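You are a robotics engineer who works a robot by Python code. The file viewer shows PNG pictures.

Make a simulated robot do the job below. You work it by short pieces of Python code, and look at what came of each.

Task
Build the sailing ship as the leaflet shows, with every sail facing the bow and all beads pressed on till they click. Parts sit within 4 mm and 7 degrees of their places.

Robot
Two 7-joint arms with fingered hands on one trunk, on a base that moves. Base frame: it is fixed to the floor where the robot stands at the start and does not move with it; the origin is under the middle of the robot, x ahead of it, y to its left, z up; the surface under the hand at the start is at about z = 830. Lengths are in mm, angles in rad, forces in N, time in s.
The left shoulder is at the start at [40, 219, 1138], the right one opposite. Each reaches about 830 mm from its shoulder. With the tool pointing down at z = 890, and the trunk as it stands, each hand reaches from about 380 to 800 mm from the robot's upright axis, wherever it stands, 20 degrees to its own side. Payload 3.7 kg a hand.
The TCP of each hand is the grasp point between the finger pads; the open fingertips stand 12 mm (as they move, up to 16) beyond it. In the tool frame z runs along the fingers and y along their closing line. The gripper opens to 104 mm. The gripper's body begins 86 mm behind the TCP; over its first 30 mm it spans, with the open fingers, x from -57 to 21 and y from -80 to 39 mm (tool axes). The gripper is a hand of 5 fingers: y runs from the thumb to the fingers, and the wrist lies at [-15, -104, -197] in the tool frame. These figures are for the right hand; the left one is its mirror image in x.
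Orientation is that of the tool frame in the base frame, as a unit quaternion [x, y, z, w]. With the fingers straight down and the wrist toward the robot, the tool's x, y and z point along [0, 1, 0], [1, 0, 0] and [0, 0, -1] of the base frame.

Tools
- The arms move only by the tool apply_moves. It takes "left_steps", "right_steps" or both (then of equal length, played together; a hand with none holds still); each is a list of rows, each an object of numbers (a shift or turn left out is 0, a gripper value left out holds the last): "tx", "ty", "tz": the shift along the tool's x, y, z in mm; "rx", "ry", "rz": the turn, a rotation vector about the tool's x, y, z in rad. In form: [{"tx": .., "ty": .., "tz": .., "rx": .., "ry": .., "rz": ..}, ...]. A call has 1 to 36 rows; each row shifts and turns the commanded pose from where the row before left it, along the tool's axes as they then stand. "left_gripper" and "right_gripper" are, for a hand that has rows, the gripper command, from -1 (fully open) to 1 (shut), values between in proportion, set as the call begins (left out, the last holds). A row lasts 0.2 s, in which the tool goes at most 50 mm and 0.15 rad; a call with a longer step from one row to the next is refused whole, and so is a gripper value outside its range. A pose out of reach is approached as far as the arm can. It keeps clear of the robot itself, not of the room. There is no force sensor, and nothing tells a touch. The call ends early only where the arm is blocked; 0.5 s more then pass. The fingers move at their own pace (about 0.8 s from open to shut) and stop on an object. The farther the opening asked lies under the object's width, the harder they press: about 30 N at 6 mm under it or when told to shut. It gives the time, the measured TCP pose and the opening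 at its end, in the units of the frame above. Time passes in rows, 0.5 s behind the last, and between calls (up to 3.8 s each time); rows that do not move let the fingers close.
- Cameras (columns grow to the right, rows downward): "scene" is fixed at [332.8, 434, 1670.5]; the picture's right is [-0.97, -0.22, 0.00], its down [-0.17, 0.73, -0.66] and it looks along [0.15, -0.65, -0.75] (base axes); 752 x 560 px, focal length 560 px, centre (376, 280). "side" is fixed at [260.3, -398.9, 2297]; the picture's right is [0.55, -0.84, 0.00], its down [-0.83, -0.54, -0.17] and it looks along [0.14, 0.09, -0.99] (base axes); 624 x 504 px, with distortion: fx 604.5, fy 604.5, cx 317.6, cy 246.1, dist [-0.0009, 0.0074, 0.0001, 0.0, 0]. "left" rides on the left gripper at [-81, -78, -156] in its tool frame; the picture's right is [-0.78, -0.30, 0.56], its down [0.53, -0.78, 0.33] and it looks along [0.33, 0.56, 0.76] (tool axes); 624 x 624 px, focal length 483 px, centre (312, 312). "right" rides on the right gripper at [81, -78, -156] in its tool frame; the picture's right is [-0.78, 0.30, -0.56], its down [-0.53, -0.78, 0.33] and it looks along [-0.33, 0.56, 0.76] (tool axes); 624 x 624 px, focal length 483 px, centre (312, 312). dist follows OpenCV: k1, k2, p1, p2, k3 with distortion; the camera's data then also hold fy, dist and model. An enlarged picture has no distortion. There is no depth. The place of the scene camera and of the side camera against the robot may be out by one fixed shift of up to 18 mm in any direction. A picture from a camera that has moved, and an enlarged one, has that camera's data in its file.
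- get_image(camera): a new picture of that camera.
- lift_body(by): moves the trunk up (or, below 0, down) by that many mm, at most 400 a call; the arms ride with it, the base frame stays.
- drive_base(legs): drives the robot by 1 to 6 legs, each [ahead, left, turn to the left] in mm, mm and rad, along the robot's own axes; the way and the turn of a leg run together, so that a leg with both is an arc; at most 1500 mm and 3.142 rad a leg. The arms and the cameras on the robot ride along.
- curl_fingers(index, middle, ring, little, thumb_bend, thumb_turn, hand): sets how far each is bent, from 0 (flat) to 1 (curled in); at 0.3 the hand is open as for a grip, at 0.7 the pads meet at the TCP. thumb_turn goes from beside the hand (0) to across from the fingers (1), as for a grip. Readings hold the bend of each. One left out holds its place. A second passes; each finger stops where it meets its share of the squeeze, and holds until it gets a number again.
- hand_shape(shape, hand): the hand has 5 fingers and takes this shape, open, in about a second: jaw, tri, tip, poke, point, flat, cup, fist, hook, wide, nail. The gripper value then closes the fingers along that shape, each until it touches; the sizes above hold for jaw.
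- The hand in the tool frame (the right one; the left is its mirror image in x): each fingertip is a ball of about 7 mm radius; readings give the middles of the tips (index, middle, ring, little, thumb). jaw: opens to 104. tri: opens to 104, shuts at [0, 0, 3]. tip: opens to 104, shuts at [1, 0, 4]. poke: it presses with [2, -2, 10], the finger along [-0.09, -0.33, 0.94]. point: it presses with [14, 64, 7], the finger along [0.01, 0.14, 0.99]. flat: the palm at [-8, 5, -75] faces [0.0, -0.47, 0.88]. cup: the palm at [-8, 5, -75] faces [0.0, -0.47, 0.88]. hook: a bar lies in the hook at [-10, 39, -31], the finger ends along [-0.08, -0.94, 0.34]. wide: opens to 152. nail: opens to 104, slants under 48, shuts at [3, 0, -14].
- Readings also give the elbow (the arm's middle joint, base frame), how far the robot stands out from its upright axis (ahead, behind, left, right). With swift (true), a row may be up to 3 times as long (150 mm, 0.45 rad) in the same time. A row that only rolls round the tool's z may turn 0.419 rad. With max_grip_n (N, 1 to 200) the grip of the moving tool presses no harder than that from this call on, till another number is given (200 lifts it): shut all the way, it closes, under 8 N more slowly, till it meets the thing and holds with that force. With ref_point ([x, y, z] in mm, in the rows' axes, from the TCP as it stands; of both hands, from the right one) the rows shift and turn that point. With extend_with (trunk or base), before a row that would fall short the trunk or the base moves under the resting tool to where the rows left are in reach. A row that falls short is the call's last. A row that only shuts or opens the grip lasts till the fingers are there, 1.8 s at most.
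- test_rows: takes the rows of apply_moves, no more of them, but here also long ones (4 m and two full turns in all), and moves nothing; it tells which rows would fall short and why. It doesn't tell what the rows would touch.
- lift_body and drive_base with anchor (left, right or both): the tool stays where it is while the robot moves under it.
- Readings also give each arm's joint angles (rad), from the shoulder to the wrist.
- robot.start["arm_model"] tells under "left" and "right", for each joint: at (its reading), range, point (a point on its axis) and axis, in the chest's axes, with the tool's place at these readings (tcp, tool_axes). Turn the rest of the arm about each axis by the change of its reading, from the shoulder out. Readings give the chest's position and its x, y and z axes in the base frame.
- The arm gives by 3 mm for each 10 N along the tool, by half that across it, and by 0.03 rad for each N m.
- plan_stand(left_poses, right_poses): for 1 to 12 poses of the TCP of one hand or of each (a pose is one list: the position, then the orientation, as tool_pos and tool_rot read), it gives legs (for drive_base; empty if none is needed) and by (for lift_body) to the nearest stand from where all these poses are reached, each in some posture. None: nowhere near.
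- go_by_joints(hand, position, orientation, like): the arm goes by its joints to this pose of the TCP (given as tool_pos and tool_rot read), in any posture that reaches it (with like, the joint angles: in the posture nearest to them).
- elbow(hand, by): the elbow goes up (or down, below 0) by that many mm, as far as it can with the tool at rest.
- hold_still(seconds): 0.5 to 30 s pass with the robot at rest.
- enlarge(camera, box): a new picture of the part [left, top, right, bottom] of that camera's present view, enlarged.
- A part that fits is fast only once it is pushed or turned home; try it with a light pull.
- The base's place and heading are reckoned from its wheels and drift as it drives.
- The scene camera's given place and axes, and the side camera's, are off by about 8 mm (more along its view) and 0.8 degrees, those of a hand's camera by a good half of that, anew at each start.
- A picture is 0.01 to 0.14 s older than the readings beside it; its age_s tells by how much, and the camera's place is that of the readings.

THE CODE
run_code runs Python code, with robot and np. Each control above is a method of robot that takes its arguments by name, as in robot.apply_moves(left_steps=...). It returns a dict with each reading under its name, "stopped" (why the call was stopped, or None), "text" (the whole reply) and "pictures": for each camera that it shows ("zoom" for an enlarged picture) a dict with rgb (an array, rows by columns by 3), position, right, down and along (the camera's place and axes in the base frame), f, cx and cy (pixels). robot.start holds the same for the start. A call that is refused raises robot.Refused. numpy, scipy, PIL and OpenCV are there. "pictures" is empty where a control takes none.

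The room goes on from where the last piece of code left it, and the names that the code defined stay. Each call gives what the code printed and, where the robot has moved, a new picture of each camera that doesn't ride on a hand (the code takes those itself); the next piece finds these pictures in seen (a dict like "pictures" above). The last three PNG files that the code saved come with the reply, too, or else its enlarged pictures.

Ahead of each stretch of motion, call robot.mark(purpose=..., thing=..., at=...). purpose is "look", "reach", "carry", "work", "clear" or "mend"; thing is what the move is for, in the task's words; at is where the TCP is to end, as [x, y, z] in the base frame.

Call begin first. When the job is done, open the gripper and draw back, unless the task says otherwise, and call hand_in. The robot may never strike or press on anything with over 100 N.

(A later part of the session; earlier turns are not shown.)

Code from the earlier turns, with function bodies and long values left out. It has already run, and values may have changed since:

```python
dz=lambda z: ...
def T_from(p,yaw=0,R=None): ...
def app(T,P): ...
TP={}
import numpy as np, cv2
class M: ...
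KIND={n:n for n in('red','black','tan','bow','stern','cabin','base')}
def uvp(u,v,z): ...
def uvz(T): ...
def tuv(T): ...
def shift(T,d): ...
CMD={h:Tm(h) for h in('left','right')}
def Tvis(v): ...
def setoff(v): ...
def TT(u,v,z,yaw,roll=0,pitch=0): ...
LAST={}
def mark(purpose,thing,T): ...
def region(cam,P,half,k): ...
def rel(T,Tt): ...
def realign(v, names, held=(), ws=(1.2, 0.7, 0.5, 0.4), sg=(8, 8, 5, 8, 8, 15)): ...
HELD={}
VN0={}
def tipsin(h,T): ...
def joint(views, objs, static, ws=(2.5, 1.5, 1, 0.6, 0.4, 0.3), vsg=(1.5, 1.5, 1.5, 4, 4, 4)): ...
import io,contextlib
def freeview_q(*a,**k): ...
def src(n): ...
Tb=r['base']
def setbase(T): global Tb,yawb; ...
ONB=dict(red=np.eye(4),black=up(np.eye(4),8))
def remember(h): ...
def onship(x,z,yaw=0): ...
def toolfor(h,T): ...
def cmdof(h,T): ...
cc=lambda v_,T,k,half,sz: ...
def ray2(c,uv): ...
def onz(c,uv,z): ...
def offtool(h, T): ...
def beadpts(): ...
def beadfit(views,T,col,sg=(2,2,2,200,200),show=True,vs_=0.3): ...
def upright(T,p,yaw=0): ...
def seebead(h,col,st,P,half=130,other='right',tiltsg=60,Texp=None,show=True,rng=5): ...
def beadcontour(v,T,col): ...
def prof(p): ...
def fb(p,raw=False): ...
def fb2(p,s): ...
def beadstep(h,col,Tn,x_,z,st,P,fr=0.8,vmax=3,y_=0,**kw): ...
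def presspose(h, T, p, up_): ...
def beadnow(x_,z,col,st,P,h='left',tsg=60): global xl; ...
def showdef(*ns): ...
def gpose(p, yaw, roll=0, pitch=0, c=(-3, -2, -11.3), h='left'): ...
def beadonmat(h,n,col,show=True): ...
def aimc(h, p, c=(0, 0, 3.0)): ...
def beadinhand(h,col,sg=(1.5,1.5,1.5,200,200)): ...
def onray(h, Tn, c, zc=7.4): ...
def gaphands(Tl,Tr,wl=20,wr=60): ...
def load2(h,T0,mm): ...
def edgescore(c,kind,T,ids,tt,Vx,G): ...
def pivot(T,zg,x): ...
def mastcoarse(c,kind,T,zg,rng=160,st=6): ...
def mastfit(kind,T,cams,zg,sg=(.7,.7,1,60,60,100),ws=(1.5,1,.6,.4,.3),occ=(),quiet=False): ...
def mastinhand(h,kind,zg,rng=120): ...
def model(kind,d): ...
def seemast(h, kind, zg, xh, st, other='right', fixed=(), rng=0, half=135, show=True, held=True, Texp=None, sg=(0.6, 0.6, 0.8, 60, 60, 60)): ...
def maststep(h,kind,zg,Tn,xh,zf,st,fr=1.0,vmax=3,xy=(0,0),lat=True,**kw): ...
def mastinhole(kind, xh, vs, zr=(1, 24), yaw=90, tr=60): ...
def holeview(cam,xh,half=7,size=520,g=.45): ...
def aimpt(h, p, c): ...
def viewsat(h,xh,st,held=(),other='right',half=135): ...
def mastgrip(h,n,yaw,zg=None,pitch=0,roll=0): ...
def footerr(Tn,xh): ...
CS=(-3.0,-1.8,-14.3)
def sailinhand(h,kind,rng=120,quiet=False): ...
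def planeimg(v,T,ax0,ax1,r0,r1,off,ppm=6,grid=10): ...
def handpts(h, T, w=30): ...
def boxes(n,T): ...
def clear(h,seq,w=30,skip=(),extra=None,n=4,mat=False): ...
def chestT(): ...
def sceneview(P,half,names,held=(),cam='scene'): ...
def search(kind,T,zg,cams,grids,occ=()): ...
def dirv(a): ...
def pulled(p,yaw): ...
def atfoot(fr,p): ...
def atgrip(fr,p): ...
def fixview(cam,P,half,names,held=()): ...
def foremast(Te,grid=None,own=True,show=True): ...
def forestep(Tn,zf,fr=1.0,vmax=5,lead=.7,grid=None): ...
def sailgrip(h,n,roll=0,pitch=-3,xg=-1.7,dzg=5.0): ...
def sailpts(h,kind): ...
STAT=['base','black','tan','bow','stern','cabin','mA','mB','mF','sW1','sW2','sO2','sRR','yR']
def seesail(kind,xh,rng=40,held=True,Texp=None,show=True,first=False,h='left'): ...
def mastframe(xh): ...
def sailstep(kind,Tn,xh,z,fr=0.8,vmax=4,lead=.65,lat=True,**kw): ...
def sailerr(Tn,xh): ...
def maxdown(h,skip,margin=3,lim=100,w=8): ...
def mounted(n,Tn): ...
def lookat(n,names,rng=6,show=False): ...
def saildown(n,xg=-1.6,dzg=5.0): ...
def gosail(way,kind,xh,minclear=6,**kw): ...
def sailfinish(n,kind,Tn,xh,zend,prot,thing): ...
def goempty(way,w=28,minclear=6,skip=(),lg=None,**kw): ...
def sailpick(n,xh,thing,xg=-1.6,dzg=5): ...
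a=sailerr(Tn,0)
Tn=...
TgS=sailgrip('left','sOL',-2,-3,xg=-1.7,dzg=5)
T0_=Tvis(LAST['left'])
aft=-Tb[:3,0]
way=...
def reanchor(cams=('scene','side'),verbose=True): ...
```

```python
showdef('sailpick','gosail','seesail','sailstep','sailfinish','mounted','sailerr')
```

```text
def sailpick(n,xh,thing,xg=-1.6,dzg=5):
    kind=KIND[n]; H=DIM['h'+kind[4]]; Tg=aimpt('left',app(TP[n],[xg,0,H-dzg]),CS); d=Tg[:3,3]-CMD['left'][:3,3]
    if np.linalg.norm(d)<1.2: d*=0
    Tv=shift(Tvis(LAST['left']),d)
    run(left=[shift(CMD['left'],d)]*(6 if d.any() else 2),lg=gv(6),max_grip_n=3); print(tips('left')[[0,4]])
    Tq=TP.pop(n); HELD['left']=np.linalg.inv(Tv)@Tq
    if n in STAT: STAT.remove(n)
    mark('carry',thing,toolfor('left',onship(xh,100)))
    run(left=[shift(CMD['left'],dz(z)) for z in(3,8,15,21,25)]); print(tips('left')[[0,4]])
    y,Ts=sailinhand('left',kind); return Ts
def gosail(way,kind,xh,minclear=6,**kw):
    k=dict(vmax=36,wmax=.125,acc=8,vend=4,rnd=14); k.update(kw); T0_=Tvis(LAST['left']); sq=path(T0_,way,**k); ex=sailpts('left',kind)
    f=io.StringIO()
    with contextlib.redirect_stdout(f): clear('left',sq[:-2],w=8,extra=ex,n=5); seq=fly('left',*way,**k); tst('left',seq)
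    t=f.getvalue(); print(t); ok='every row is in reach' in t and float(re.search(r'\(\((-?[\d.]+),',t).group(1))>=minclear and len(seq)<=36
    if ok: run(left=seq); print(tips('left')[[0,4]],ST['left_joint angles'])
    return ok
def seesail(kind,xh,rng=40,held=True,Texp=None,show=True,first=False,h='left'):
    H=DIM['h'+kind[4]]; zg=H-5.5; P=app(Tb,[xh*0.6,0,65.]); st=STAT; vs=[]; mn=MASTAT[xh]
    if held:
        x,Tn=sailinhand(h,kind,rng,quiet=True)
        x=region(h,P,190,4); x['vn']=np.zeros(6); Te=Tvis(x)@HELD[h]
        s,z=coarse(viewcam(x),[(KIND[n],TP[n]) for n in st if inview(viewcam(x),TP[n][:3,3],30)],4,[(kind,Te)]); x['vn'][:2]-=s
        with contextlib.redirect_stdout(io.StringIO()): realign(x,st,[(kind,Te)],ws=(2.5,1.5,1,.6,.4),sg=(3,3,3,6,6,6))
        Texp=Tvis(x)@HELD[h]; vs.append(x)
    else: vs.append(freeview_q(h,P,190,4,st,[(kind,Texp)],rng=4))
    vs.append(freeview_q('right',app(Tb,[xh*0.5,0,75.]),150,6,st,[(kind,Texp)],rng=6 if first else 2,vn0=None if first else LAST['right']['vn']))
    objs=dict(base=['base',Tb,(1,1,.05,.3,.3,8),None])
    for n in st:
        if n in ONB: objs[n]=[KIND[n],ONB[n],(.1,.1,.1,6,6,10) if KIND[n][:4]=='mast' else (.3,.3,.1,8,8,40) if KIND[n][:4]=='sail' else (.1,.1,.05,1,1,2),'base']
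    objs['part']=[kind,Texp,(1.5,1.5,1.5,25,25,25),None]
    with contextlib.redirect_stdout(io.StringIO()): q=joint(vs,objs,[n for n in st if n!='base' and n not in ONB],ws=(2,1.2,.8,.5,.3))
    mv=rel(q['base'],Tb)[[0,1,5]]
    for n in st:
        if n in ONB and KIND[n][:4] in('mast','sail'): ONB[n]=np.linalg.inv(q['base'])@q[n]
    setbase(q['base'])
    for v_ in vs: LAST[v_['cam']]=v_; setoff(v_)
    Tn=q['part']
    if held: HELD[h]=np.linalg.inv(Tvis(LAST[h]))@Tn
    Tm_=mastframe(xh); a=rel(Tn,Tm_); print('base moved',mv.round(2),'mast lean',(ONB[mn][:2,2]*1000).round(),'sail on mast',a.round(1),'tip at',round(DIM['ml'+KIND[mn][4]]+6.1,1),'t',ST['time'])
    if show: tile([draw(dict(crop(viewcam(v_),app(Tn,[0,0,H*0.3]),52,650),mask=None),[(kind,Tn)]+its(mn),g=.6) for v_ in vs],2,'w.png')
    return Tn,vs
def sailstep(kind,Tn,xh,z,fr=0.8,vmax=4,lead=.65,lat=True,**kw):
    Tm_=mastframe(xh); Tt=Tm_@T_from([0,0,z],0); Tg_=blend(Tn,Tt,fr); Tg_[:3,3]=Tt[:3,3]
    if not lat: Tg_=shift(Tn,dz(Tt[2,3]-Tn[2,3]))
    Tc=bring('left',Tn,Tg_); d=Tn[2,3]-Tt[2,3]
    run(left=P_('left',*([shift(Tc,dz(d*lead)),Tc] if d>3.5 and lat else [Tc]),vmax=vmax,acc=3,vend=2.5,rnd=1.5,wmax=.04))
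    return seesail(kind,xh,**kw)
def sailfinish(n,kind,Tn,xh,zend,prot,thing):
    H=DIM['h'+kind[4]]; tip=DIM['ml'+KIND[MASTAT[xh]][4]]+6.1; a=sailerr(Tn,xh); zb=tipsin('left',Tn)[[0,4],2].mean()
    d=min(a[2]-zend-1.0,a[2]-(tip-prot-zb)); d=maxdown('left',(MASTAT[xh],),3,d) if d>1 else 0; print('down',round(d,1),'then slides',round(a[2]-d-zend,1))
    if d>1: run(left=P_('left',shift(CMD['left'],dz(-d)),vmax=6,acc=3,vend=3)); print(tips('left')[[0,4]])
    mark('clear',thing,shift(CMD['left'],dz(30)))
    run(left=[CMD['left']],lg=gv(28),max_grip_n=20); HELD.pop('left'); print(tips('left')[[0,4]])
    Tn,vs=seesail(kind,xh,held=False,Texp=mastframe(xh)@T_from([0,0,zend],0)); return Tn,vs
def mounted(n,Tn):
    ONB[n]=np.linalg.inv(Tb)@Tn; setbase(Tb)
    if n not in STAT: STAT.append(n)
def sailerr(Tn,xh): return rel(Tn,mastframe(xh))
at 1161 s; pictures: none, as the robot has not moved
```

```python
Ts=sailpick('sOL',0,'orange sail')
```

```text
left t 1162.3 rows 6 cmd [398.94 193.   840.1  -90.73] dev [-7.83  0.18  1.8   0.23 12.6  10.  ] w 10.6
[[ -3.5  11.4 -14.7]
 [ -2.  -13.7 -15.1]]
left t 1163.6 rows 5 cmd [398.94 193.   865.1  -90.73] dev [-6.83  0.62  0.4   0.21 12.54  8.05] w 9.7
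[[ -3.5  11.4 -14.7]
 [ -2.  -13.7 -15.1]]
mast d [  0.12   0.87   0.96 -51.31 -13.94   3.87] sd [0.17 0.21 0.37 3.21 2.09 1.92] n [204] mad [0.033]
axis [  7.5 -27.  999.6] yaw 178.1 tips in sail [[-1.6, 11.2, 19.5], [-2.4, -13.8, 17.8]]
at 1164 s; pictures: scene, side, 7944_zoom.png, 7945_zoom.png, 7946_zoom.png
```

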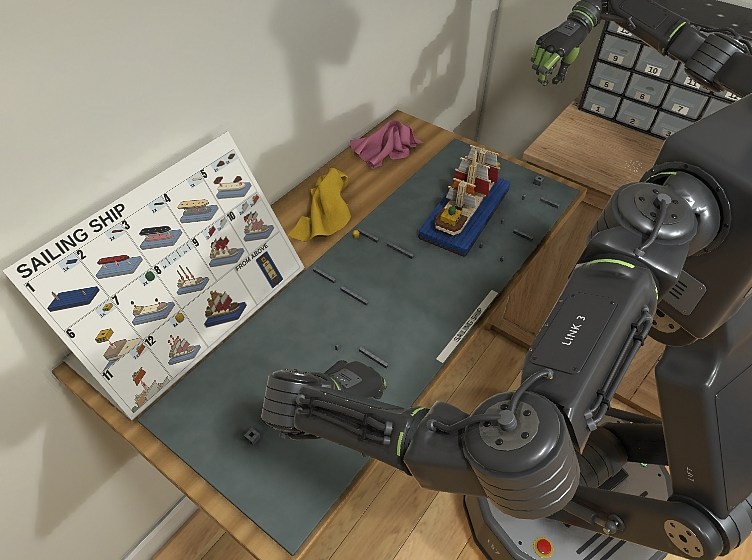

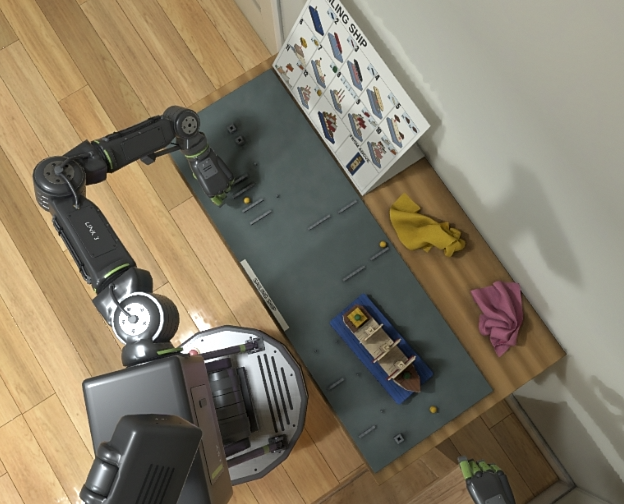

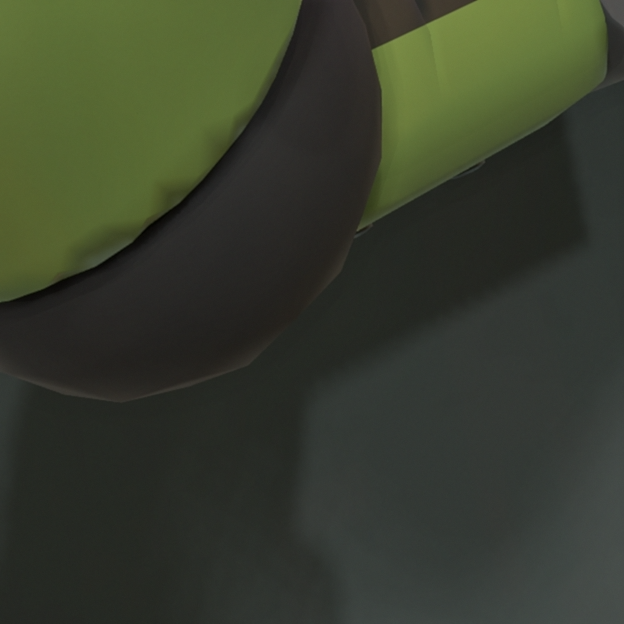

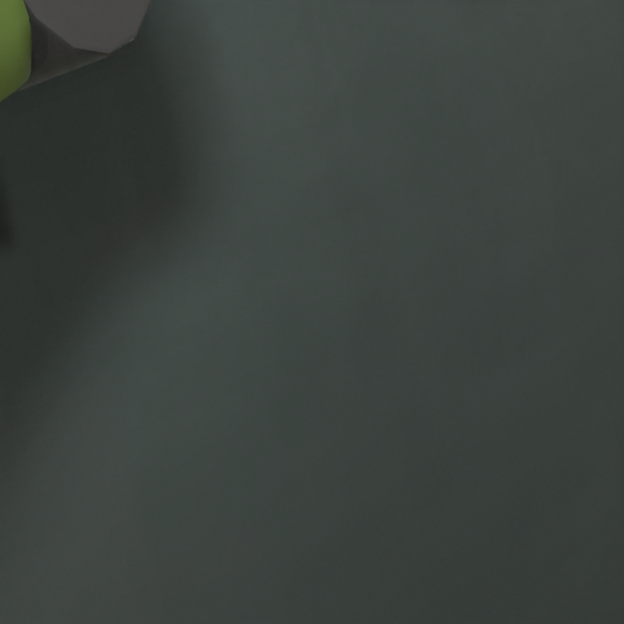

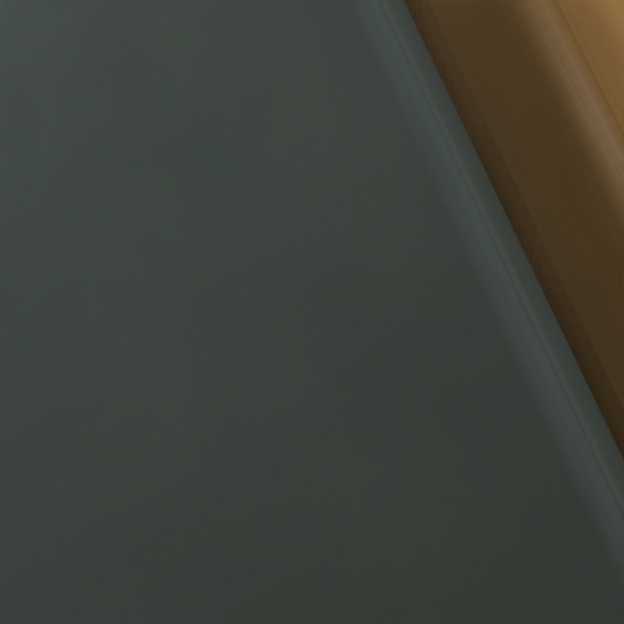

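```python
Tw=toolfor('left',mastframe(0)@T_from([0,0,118+9],0)); T0_=Tvis(LAST['left'])
print(tuv(Tw), HELD['left'].round(2))
way=[shift(T0_,uvp(15,-10,55)),TT(545,10,985,-55,-3,-3),TT(570,-185,1040,-22,-3,-3),shift(Tw,uvp(4,14,24)),Tw]
if gosail(way,'sailO',0,vmax=42):
    Tn,vs=seesail('sailO',0,rng=60)
```

```text
[ 522.25 -337.9  1017.49    8.51] [[-1.   -0.03 -0.03 -4.18]
 [-0.03  1.    0.08 -1.39]
 [ 0.03  0.08 -1.    3.83]
 [ 0.    0.    0.    1.  ]]
clear [((17.0, 22, 40), 'mA'), ((33.1, 0, 15), 'yL'), ((49.1, 22, 40), 'sWL'), ((59.0, 22, 40), 'mF'), ((62.7, 22, 40), 'sW1')]
24 every row is in reach
left 

left t 1169.5 rows 24 cmd [ 524.48 -339.22 1017.2     8.27] dev [-3.19  1.03  1.3   4.31  8.77  7.52] w 9.7
[[ -3.5  11.4 -14.7]
 [ -2.3 -13.4 -14.9]] [1.684, 0.382, -1.688, 1.977, 0.984, -1.787, 2.042]
base moved [-0.52 -0.45 -0.97] mast lean [ 2. -0.] sail on mast [  2.    1.  127.7  -7.5   0.2   8.5] tip at 117.0 t 1169.5
at 1170 s; pictures: scene, side, w.png
```

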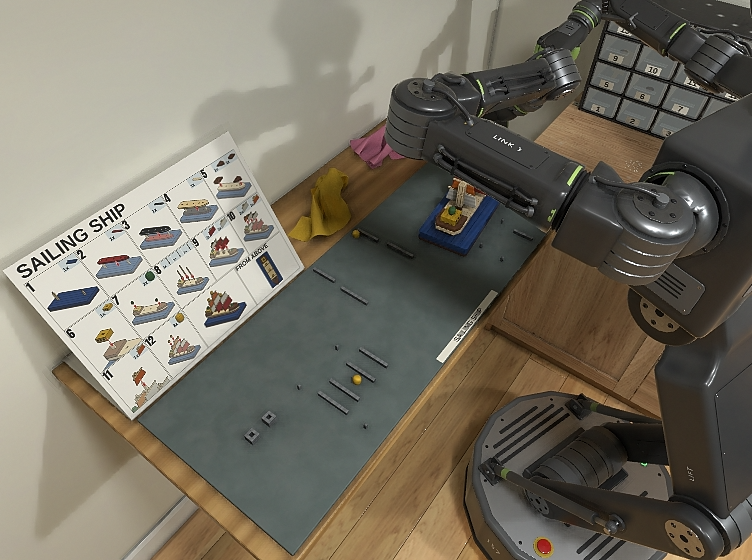

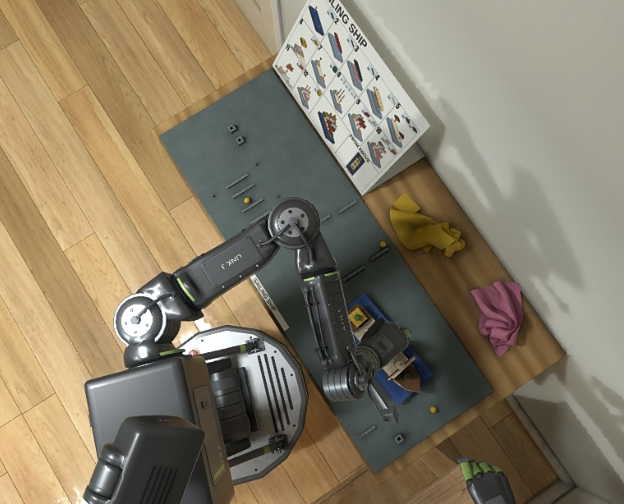

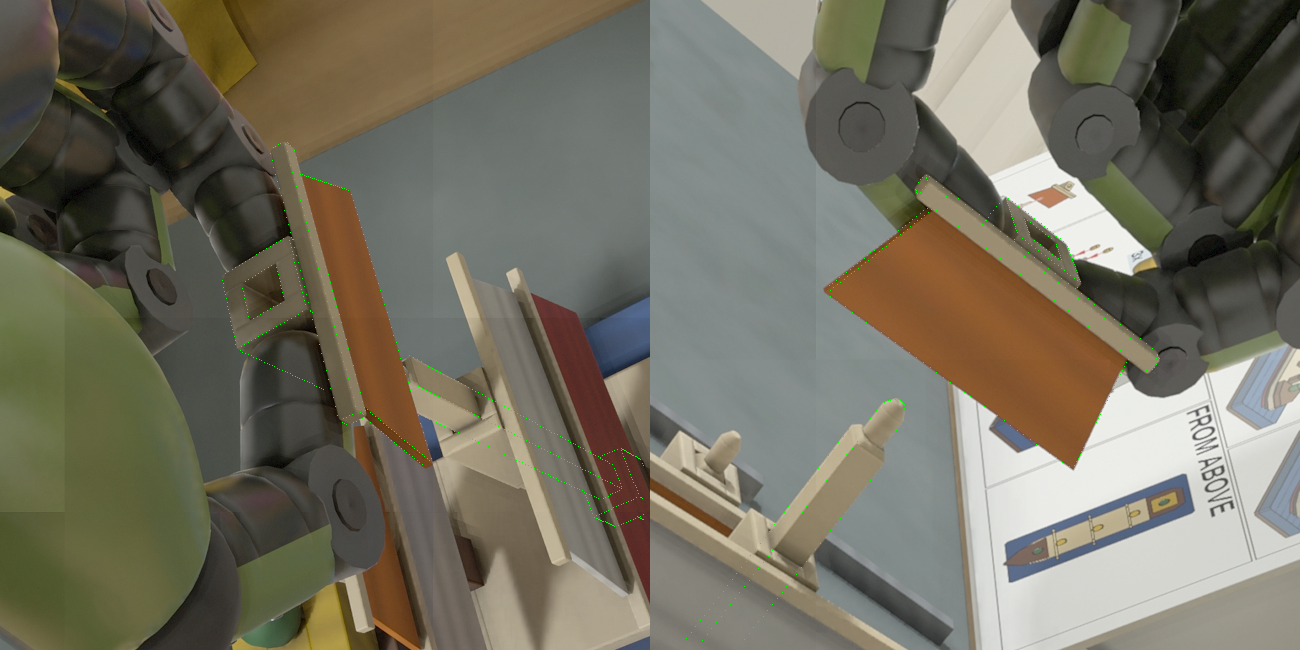

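```python
Tn,vs=sailstep('sailO',Tn,0,118.5,vmax=3.3,lead=.7,rng=40)
```

```text
left t 1170.7 rows 4 cmd [ 523.32 -337.32 1008.01    7.89] dev [-3.4  -0.48 -0.11 -2.87 14.08  4.01] w 9.7
base moved [-0.04 -0.49  0.86] mast lean [ 1. -1.] sail on mast [ -0.5   0.1 117.9  -3.2  -5.6   3.1] tip at 117.0 t 1170.7
at 1171 s; pictures: scene, side, w.png
```

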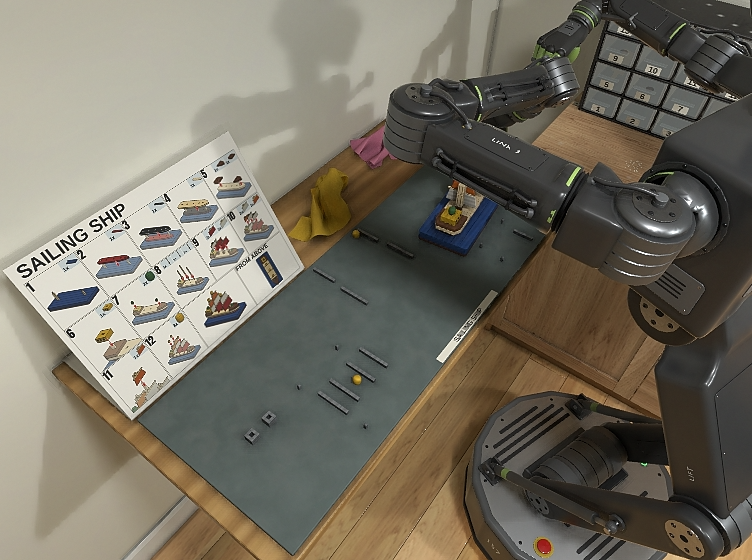

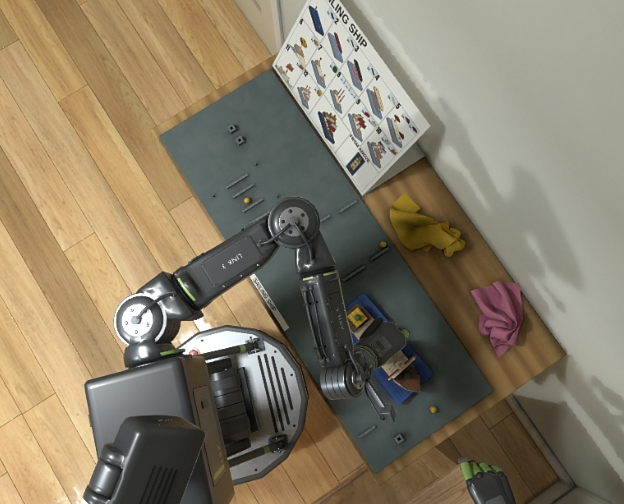

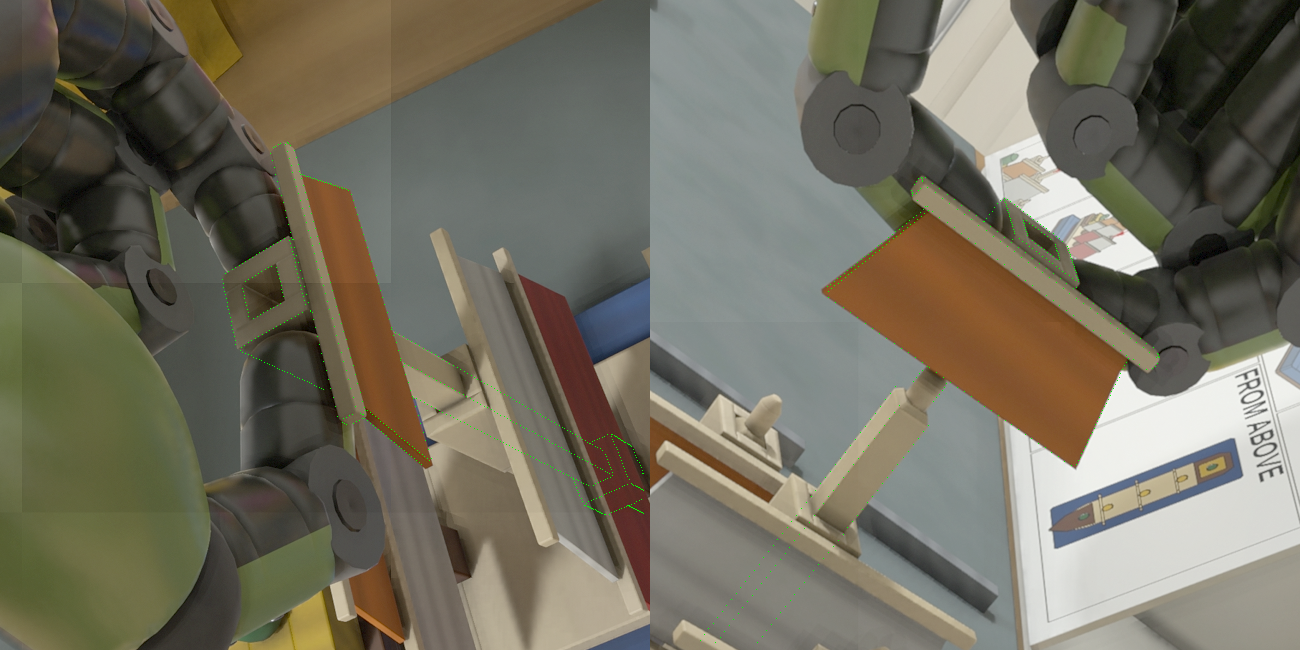

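```python
Tn,vs=sailstep('sailO',Tn,0,102,fr=.5,vmax=3.6,lat=False,rng=40)
```

```text
left t 1172.1 rows 6 cmd [ 523.32 -337.32  992.08    7.89] dev [-3.37 -0.03  1.82 -2.24 11.37  6.87] w 9.7
base moved [-0.27 -0.12 -0.37] mast lean [ 1. -0.] sail on mast [ -0.5   0.2 103.6  -1.6  -9.4   7.6] tip at 117.0 t 1172.1
at 1172 s; pictures: scene, side, w.png
```

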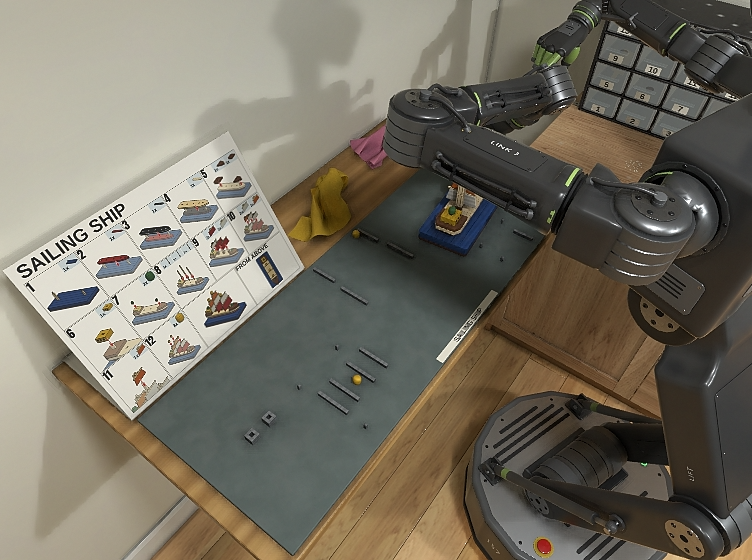

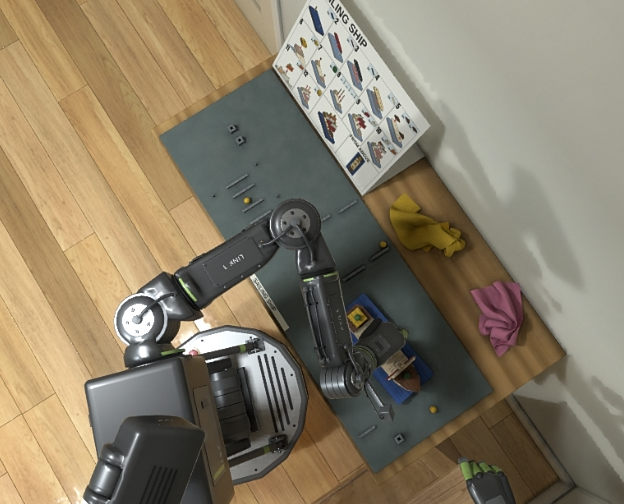

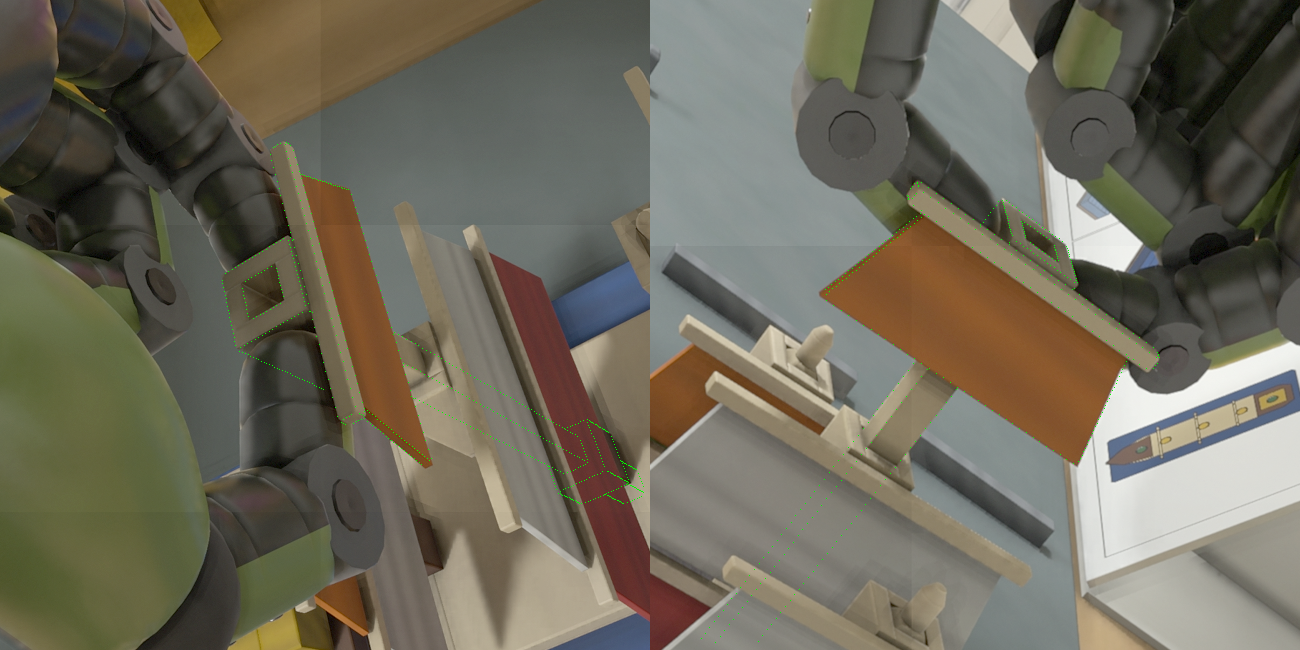

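```python
print(rel(mastframe(0),Tb), ONB['mA'][:3,3])
ze=110-rel(mastframe(0),Tb)[2]
Tn,vs=sailfinish('sOL','sailO',Tn,0,ze,30,'orange sail')
```

```text
[ 0.27 -0.05 25.3   0.35  1.11 -6.77] [ 0.27 -0.05 25.3 ]
down 17.9 then slides 1.0
left t 1173.5 rows 5 cmd [ 523.32 -337.32  974.23    7.89] dev [-3.3   1.31 -0.33 -2.24 11.37  6.87] w 10.0
[[ -3.5  11.4 -14.7]
 [ -1.8 -13.  -16.7]]
left t 1174.8 rows 1 cmd [ 523.32 -337.32  974.23    7.89] dev [-3.47  1.45 -0.23 -2.24 11.37  6.87] w 29.4
[[ -2.4  21.7 -14.2]
 [ -1.8 -23.1 -14.6]]
base moved [ 0.02 -0.14 -0.39] mast lean [ 3. -1.] sail on mast [-0.4 -0.1 85.1 -1.5 -5.  24.4] tip at 117.0 t 1174.8
at 1175 s; pictures: scene, side, w.png
```

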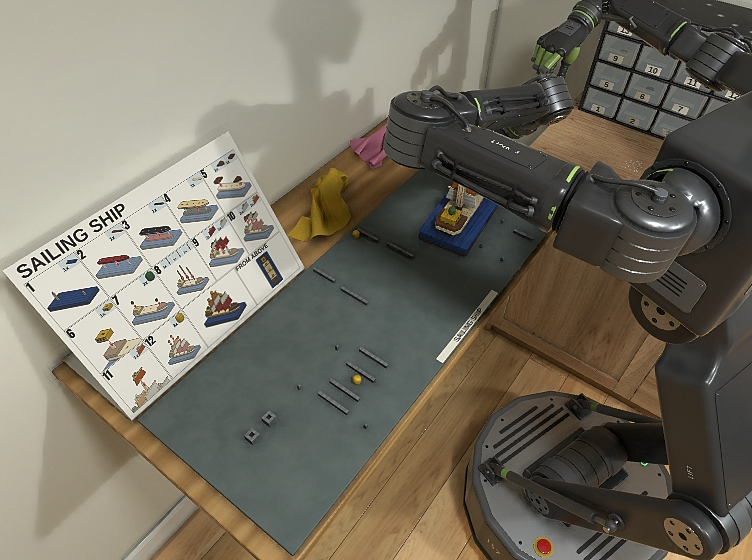

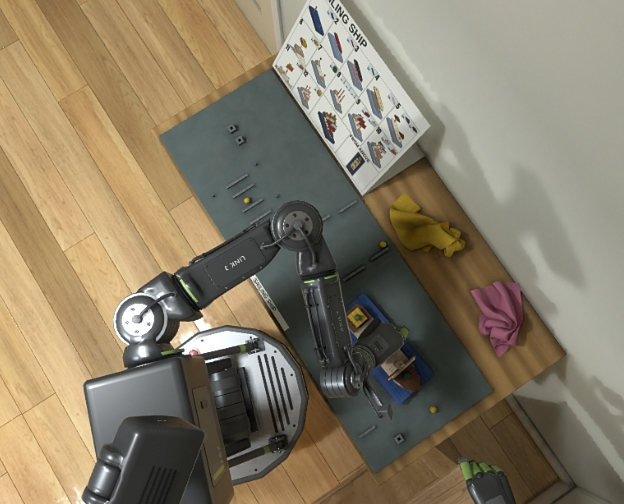

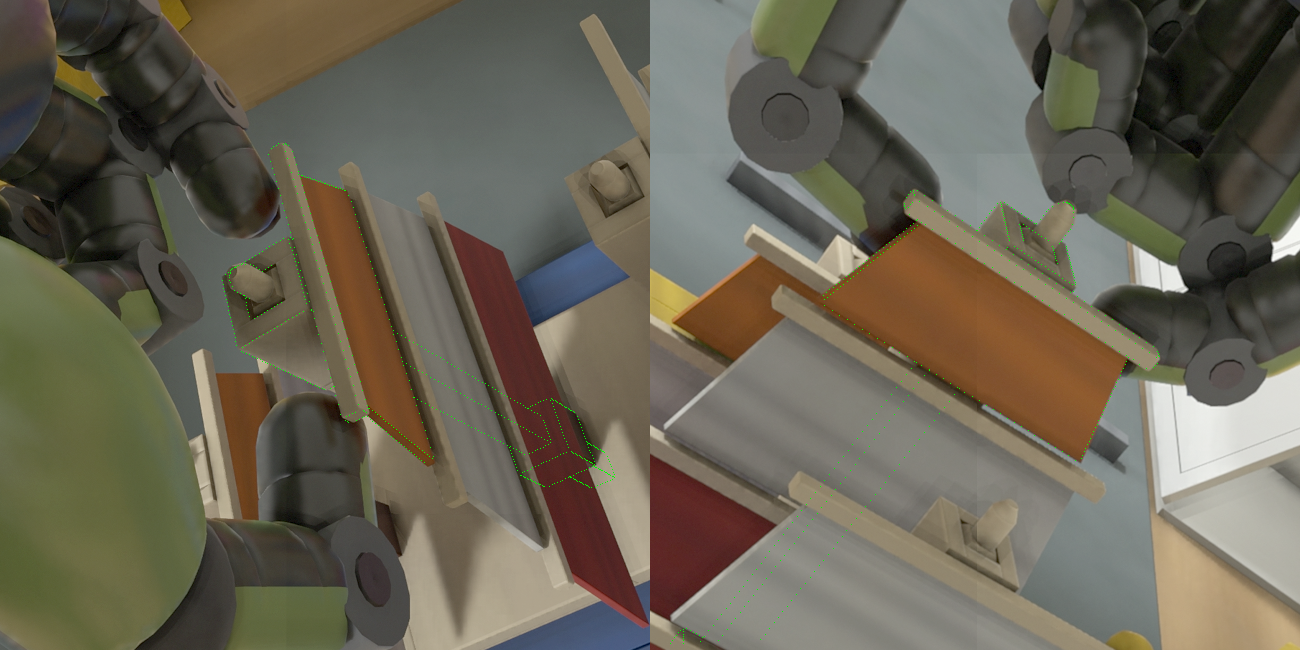

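```python
mounted('sOL',Tn); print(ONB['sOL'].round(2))
showdef('beadonmat','beadinhand','onray','beadfit','seebead','beadstep','beadnow','upright','presspose','load2','aimc')
```

```text
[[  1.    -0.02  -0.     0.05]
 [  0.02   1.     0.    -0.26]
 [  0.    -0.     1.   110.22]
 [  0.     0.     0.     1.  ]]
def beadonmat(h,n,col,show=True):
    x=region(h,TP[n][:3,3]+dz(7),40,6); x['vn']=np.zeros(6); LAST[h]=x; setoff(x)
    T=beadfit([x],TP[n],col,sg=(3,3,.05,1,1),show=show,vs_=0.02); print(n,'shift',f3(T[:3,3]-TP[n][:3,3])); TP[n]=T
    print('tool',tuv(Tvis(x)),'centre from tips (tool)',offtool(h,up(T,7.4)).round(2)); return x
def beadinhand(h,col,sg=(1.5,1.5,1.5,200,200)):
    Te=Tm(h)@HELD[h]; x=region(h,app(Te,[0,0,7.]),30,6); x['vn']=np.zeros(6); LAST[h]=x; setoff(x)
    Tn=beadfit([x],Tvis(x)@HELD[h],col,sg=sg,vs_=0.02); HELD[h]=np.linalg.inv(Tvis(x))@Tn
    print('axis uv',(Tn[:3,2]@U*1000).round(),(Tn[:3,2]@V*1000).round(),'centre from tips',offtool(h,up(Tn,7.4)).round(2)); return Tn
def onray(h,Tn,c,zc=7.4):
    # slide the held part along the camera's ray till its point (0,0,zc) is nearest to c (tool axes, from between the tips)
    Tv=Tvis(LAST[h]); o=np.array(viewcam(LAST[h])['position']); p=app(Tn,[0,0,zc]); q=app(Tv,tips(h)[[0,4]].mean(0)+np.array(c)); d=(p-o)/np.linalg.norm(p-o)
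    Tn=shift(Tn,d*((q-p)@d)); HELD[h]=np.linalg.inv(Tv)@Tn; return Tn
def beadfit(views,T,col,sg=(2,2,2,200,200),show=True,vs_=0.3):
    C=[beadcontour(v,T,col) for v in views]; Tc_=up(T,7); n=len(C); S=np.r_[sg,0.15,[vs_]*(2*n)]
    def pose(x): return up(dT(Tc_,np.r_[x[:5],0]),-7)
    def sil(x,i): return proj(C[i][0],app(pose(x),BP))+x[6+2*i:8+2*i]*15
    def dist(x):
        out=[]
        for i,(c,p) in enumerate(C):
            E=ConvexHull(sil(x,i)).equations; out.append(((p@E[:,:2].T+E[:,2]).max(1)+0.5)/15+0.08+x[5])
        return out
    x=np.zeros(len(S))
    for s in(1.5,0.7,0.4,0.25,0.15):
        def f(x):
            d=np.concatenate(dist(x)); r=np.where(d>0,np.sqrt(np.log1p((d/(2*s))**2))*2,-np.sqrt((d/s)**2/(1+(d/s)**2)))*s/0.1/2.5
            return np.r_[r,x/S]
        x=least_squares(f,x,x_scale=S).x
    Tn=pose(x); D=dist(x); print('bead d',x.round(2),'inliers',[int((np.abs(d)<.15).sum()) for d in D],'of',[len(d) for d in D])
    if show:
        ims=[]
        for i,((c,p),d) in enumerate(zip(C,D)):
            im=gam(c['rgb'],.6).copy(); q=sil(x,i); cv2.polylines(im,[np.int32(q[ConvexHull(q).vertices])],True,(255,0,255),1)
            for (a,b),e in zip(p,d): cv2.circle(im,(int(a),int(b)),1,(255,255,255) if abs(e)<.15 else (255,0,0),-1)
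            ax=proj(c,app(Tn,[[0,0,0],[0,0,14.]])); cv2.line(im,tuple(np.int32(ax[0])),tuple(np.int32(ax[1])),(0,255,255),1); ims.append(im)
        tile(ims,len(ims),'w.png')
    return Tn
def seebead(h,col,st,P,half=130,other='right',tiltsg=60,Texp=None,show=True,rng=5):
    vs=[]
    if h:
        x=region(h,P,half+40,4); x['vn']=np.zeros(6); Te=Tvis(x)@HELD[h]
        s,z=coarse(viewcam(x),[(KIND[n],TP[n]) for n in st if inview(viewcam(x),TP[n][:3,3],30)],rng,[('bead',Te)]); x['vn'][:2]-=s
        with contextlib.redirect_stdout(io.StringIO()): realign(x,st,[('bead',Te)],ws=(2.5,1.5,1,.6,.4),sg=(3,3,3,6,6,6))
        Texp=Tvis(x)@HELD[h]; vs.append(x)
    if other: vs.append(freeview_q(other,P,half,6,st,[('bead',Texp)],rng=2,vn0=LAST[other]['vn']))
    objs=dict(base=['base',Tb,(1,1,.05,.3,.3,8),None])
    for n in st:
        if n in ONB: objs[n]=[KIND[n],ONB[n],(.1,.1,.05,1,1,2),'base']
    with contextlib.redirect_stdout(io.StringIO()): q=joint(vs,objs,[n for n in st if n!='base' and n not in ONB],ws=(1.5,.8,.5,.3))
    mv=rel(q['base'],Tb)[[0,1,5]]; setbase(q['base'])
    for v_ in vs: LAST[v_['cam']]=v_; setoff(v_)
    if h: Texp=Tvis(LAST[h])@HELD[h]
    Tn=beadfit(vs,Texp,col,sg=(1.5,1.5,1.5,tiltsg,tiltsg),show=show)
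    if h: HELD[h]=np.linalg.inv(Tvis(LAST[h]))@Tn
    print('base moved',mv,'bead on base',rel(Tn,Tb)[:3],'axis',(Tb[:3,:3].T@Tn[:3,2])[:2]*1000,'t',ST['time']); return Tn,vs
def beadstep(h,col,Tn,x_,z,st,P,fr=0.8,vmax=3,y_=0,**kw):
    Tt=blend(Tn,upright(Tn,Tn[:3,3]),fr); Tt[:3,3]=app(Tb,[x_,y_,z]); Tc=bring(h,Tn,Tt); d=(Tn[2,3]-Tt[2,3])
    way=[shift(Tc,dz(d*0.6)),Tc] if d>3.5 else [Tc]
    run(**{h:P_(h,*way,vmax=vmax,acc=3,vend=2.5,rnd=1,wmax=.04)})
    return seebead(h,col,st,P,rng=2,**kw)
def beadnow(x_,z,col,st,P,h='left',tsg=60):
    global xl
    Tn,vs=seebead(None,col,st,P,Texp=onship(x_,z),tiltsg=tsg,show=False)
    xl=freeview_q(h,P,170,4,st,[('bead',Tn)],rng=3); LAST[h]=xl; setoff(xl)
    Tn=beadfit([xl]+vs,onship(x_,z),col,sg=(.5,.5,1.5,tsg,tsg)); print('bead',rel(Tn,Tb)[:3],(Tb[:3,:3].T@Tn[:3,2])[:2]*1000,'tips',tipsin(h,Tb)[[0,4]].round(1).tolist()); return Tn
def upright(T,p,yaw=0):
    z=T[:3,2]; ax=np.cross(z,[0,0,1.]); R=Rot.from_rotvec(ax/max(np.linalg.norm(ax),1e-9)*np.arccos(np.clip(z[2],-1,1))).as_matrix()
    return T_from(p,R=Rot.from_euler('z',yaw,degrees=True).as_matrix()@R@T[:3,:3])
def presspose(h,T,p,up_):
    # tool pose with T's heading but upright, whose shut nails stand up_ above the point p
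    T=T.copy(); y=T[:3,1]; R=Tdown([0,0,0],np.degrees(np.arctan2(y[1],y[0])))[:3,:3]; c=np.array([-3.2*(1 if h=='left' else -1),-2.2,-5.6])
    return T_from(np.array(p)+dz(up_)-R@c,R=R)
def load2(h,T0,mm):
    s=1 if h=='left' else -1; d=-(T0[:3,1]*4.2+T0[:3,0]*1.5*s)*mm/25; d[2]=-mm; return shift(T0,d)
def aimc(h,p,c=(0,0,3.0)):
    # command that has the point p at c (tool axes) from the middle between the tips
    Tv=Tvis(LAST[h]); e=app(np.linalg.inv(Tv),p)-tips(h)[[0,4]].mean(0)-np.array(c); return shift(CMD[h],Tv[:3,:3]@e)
at 1175 s; pictures: none, as the robot has not moved
```

```python
showdef('goempty','aimtips','aimpt','offtool','toolfor','bring','maxdown','clear','tipsin','fly')
print(STAT, {k:tuv(v).round(1) if k[0]=='y' else None for k,v in TP.items()})
```

```text
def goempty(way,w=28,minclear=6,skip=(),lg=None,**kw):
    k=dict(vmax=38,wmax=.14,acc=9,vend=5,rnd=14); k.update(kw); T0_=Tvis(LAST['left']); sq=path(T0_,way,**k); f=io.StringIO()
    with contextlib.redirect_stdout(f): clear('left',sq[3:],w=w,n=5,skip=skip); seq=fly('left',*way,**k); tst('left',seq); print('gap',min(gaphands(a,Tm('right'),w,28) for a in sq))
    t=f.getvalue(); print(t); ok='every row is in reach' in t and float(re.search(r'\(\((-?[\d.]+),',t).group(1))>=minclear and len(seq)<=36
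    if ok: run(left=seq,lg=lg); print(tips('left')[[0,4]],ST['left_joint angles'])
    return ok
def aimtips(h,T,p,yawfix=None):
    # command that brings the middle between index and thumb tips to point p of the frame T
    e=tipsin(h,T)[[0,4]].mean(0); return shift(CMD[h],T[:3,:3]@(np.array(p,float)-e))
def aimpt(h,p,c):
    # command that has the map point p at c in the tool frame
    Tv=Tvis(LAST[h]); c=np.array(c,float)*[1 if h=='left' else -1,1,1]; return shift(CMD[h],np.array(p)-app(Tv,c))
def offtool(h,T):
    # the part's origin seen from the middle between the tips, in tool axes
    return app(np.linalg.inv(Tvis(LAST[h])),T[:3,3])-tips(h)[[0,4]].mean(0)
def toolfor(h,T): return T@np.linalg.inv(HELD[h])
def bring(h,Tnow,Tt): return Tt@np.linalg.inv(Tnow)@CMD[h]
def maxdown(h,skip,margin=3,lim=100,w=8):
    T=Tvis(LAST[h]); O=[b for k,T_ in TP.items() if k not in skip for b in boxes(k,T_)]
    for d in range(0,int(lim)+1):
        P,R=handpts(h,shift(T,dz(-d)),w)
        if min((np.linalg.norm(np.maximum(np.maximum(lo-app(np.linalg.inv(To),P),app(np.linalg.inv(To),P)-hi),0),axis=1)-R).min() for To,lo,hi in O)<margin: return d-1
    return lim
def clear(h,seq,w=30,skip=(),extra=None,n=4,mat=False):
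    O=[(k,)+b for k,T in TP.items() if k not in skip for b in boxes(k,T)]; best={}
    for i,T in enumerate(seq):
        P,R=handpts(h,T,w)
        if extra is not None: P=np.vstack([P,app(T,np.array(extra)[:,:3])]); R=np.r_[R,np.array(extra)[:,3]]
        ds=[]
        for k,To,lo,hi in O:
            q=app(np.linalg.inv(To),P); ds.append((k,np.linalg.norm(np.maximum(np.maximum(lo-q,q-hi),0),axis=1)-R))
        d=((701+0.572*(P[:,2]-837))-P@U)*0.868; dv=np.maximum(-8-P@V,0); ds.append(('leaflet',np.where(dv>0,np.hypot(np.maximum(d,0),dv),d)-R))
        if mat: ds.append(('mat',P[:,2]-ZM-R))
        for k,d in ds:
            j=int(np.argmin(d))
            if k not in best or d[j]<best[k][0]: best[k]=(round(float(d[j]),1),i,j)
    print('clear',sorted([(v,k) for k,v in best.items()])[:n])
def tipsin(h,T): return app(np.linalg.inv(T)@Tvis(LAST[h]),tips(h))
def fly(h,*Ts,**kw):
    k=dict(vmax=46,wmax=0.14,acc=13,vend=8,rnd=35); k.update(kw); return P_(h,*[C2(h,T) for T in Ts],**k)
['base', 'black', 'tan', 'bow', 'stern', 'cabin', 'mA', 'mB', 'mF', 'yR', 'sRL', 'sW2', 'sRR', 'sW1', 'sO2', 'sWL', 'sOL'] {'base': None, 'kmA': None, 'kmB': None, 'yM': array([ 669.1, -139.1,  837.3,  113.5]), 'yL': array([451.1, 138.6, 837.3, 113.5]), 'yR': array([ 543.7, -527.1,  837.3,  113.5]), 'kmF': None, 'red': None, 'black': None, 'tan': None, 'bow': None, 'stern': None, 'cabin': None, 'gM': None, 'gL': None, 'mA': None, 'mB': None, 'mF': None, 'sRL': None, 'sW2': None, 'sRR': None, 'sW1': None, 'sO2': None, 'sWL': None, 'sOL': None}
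at 1175 s; pictures: none, as the robot has not moved
```

```python
showdef('src','beadcontour')
hits=[]
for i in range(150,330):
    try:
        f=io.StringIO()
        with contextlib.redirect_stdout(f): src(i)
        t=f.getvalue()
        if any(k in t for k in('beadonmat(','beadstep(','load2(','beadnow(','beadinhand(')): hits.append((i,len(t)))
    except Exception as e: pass
print(hits)
```

```text
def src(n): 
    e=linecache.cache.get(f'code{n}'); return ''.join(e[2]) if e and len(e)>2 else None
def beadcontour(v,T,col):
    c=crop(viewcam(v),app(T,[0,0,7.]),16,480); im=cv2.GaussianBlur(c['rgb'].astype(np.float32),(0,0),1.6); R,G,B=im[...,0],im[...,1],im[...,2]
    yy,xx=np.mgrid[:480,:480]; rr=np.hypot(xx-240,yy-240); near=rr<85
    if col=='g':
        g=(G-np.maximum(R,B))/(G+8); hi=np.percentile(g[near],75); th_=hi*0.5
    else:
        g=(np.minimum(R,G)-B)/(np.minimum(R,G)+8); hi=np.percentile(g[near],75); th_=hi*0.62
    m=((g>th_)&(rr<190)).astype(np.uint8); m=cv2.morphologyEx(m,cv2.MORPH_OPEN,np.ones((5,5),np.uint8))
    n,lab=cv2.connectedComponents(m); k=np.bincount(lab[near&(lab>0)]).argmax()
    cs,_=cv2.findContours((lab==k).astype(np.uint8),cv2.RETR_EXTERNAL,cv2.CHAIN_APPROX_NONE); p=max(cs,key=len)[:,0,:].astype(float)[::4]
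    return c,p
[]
at 1175 s; pictures: none, as the robot has not moved
```

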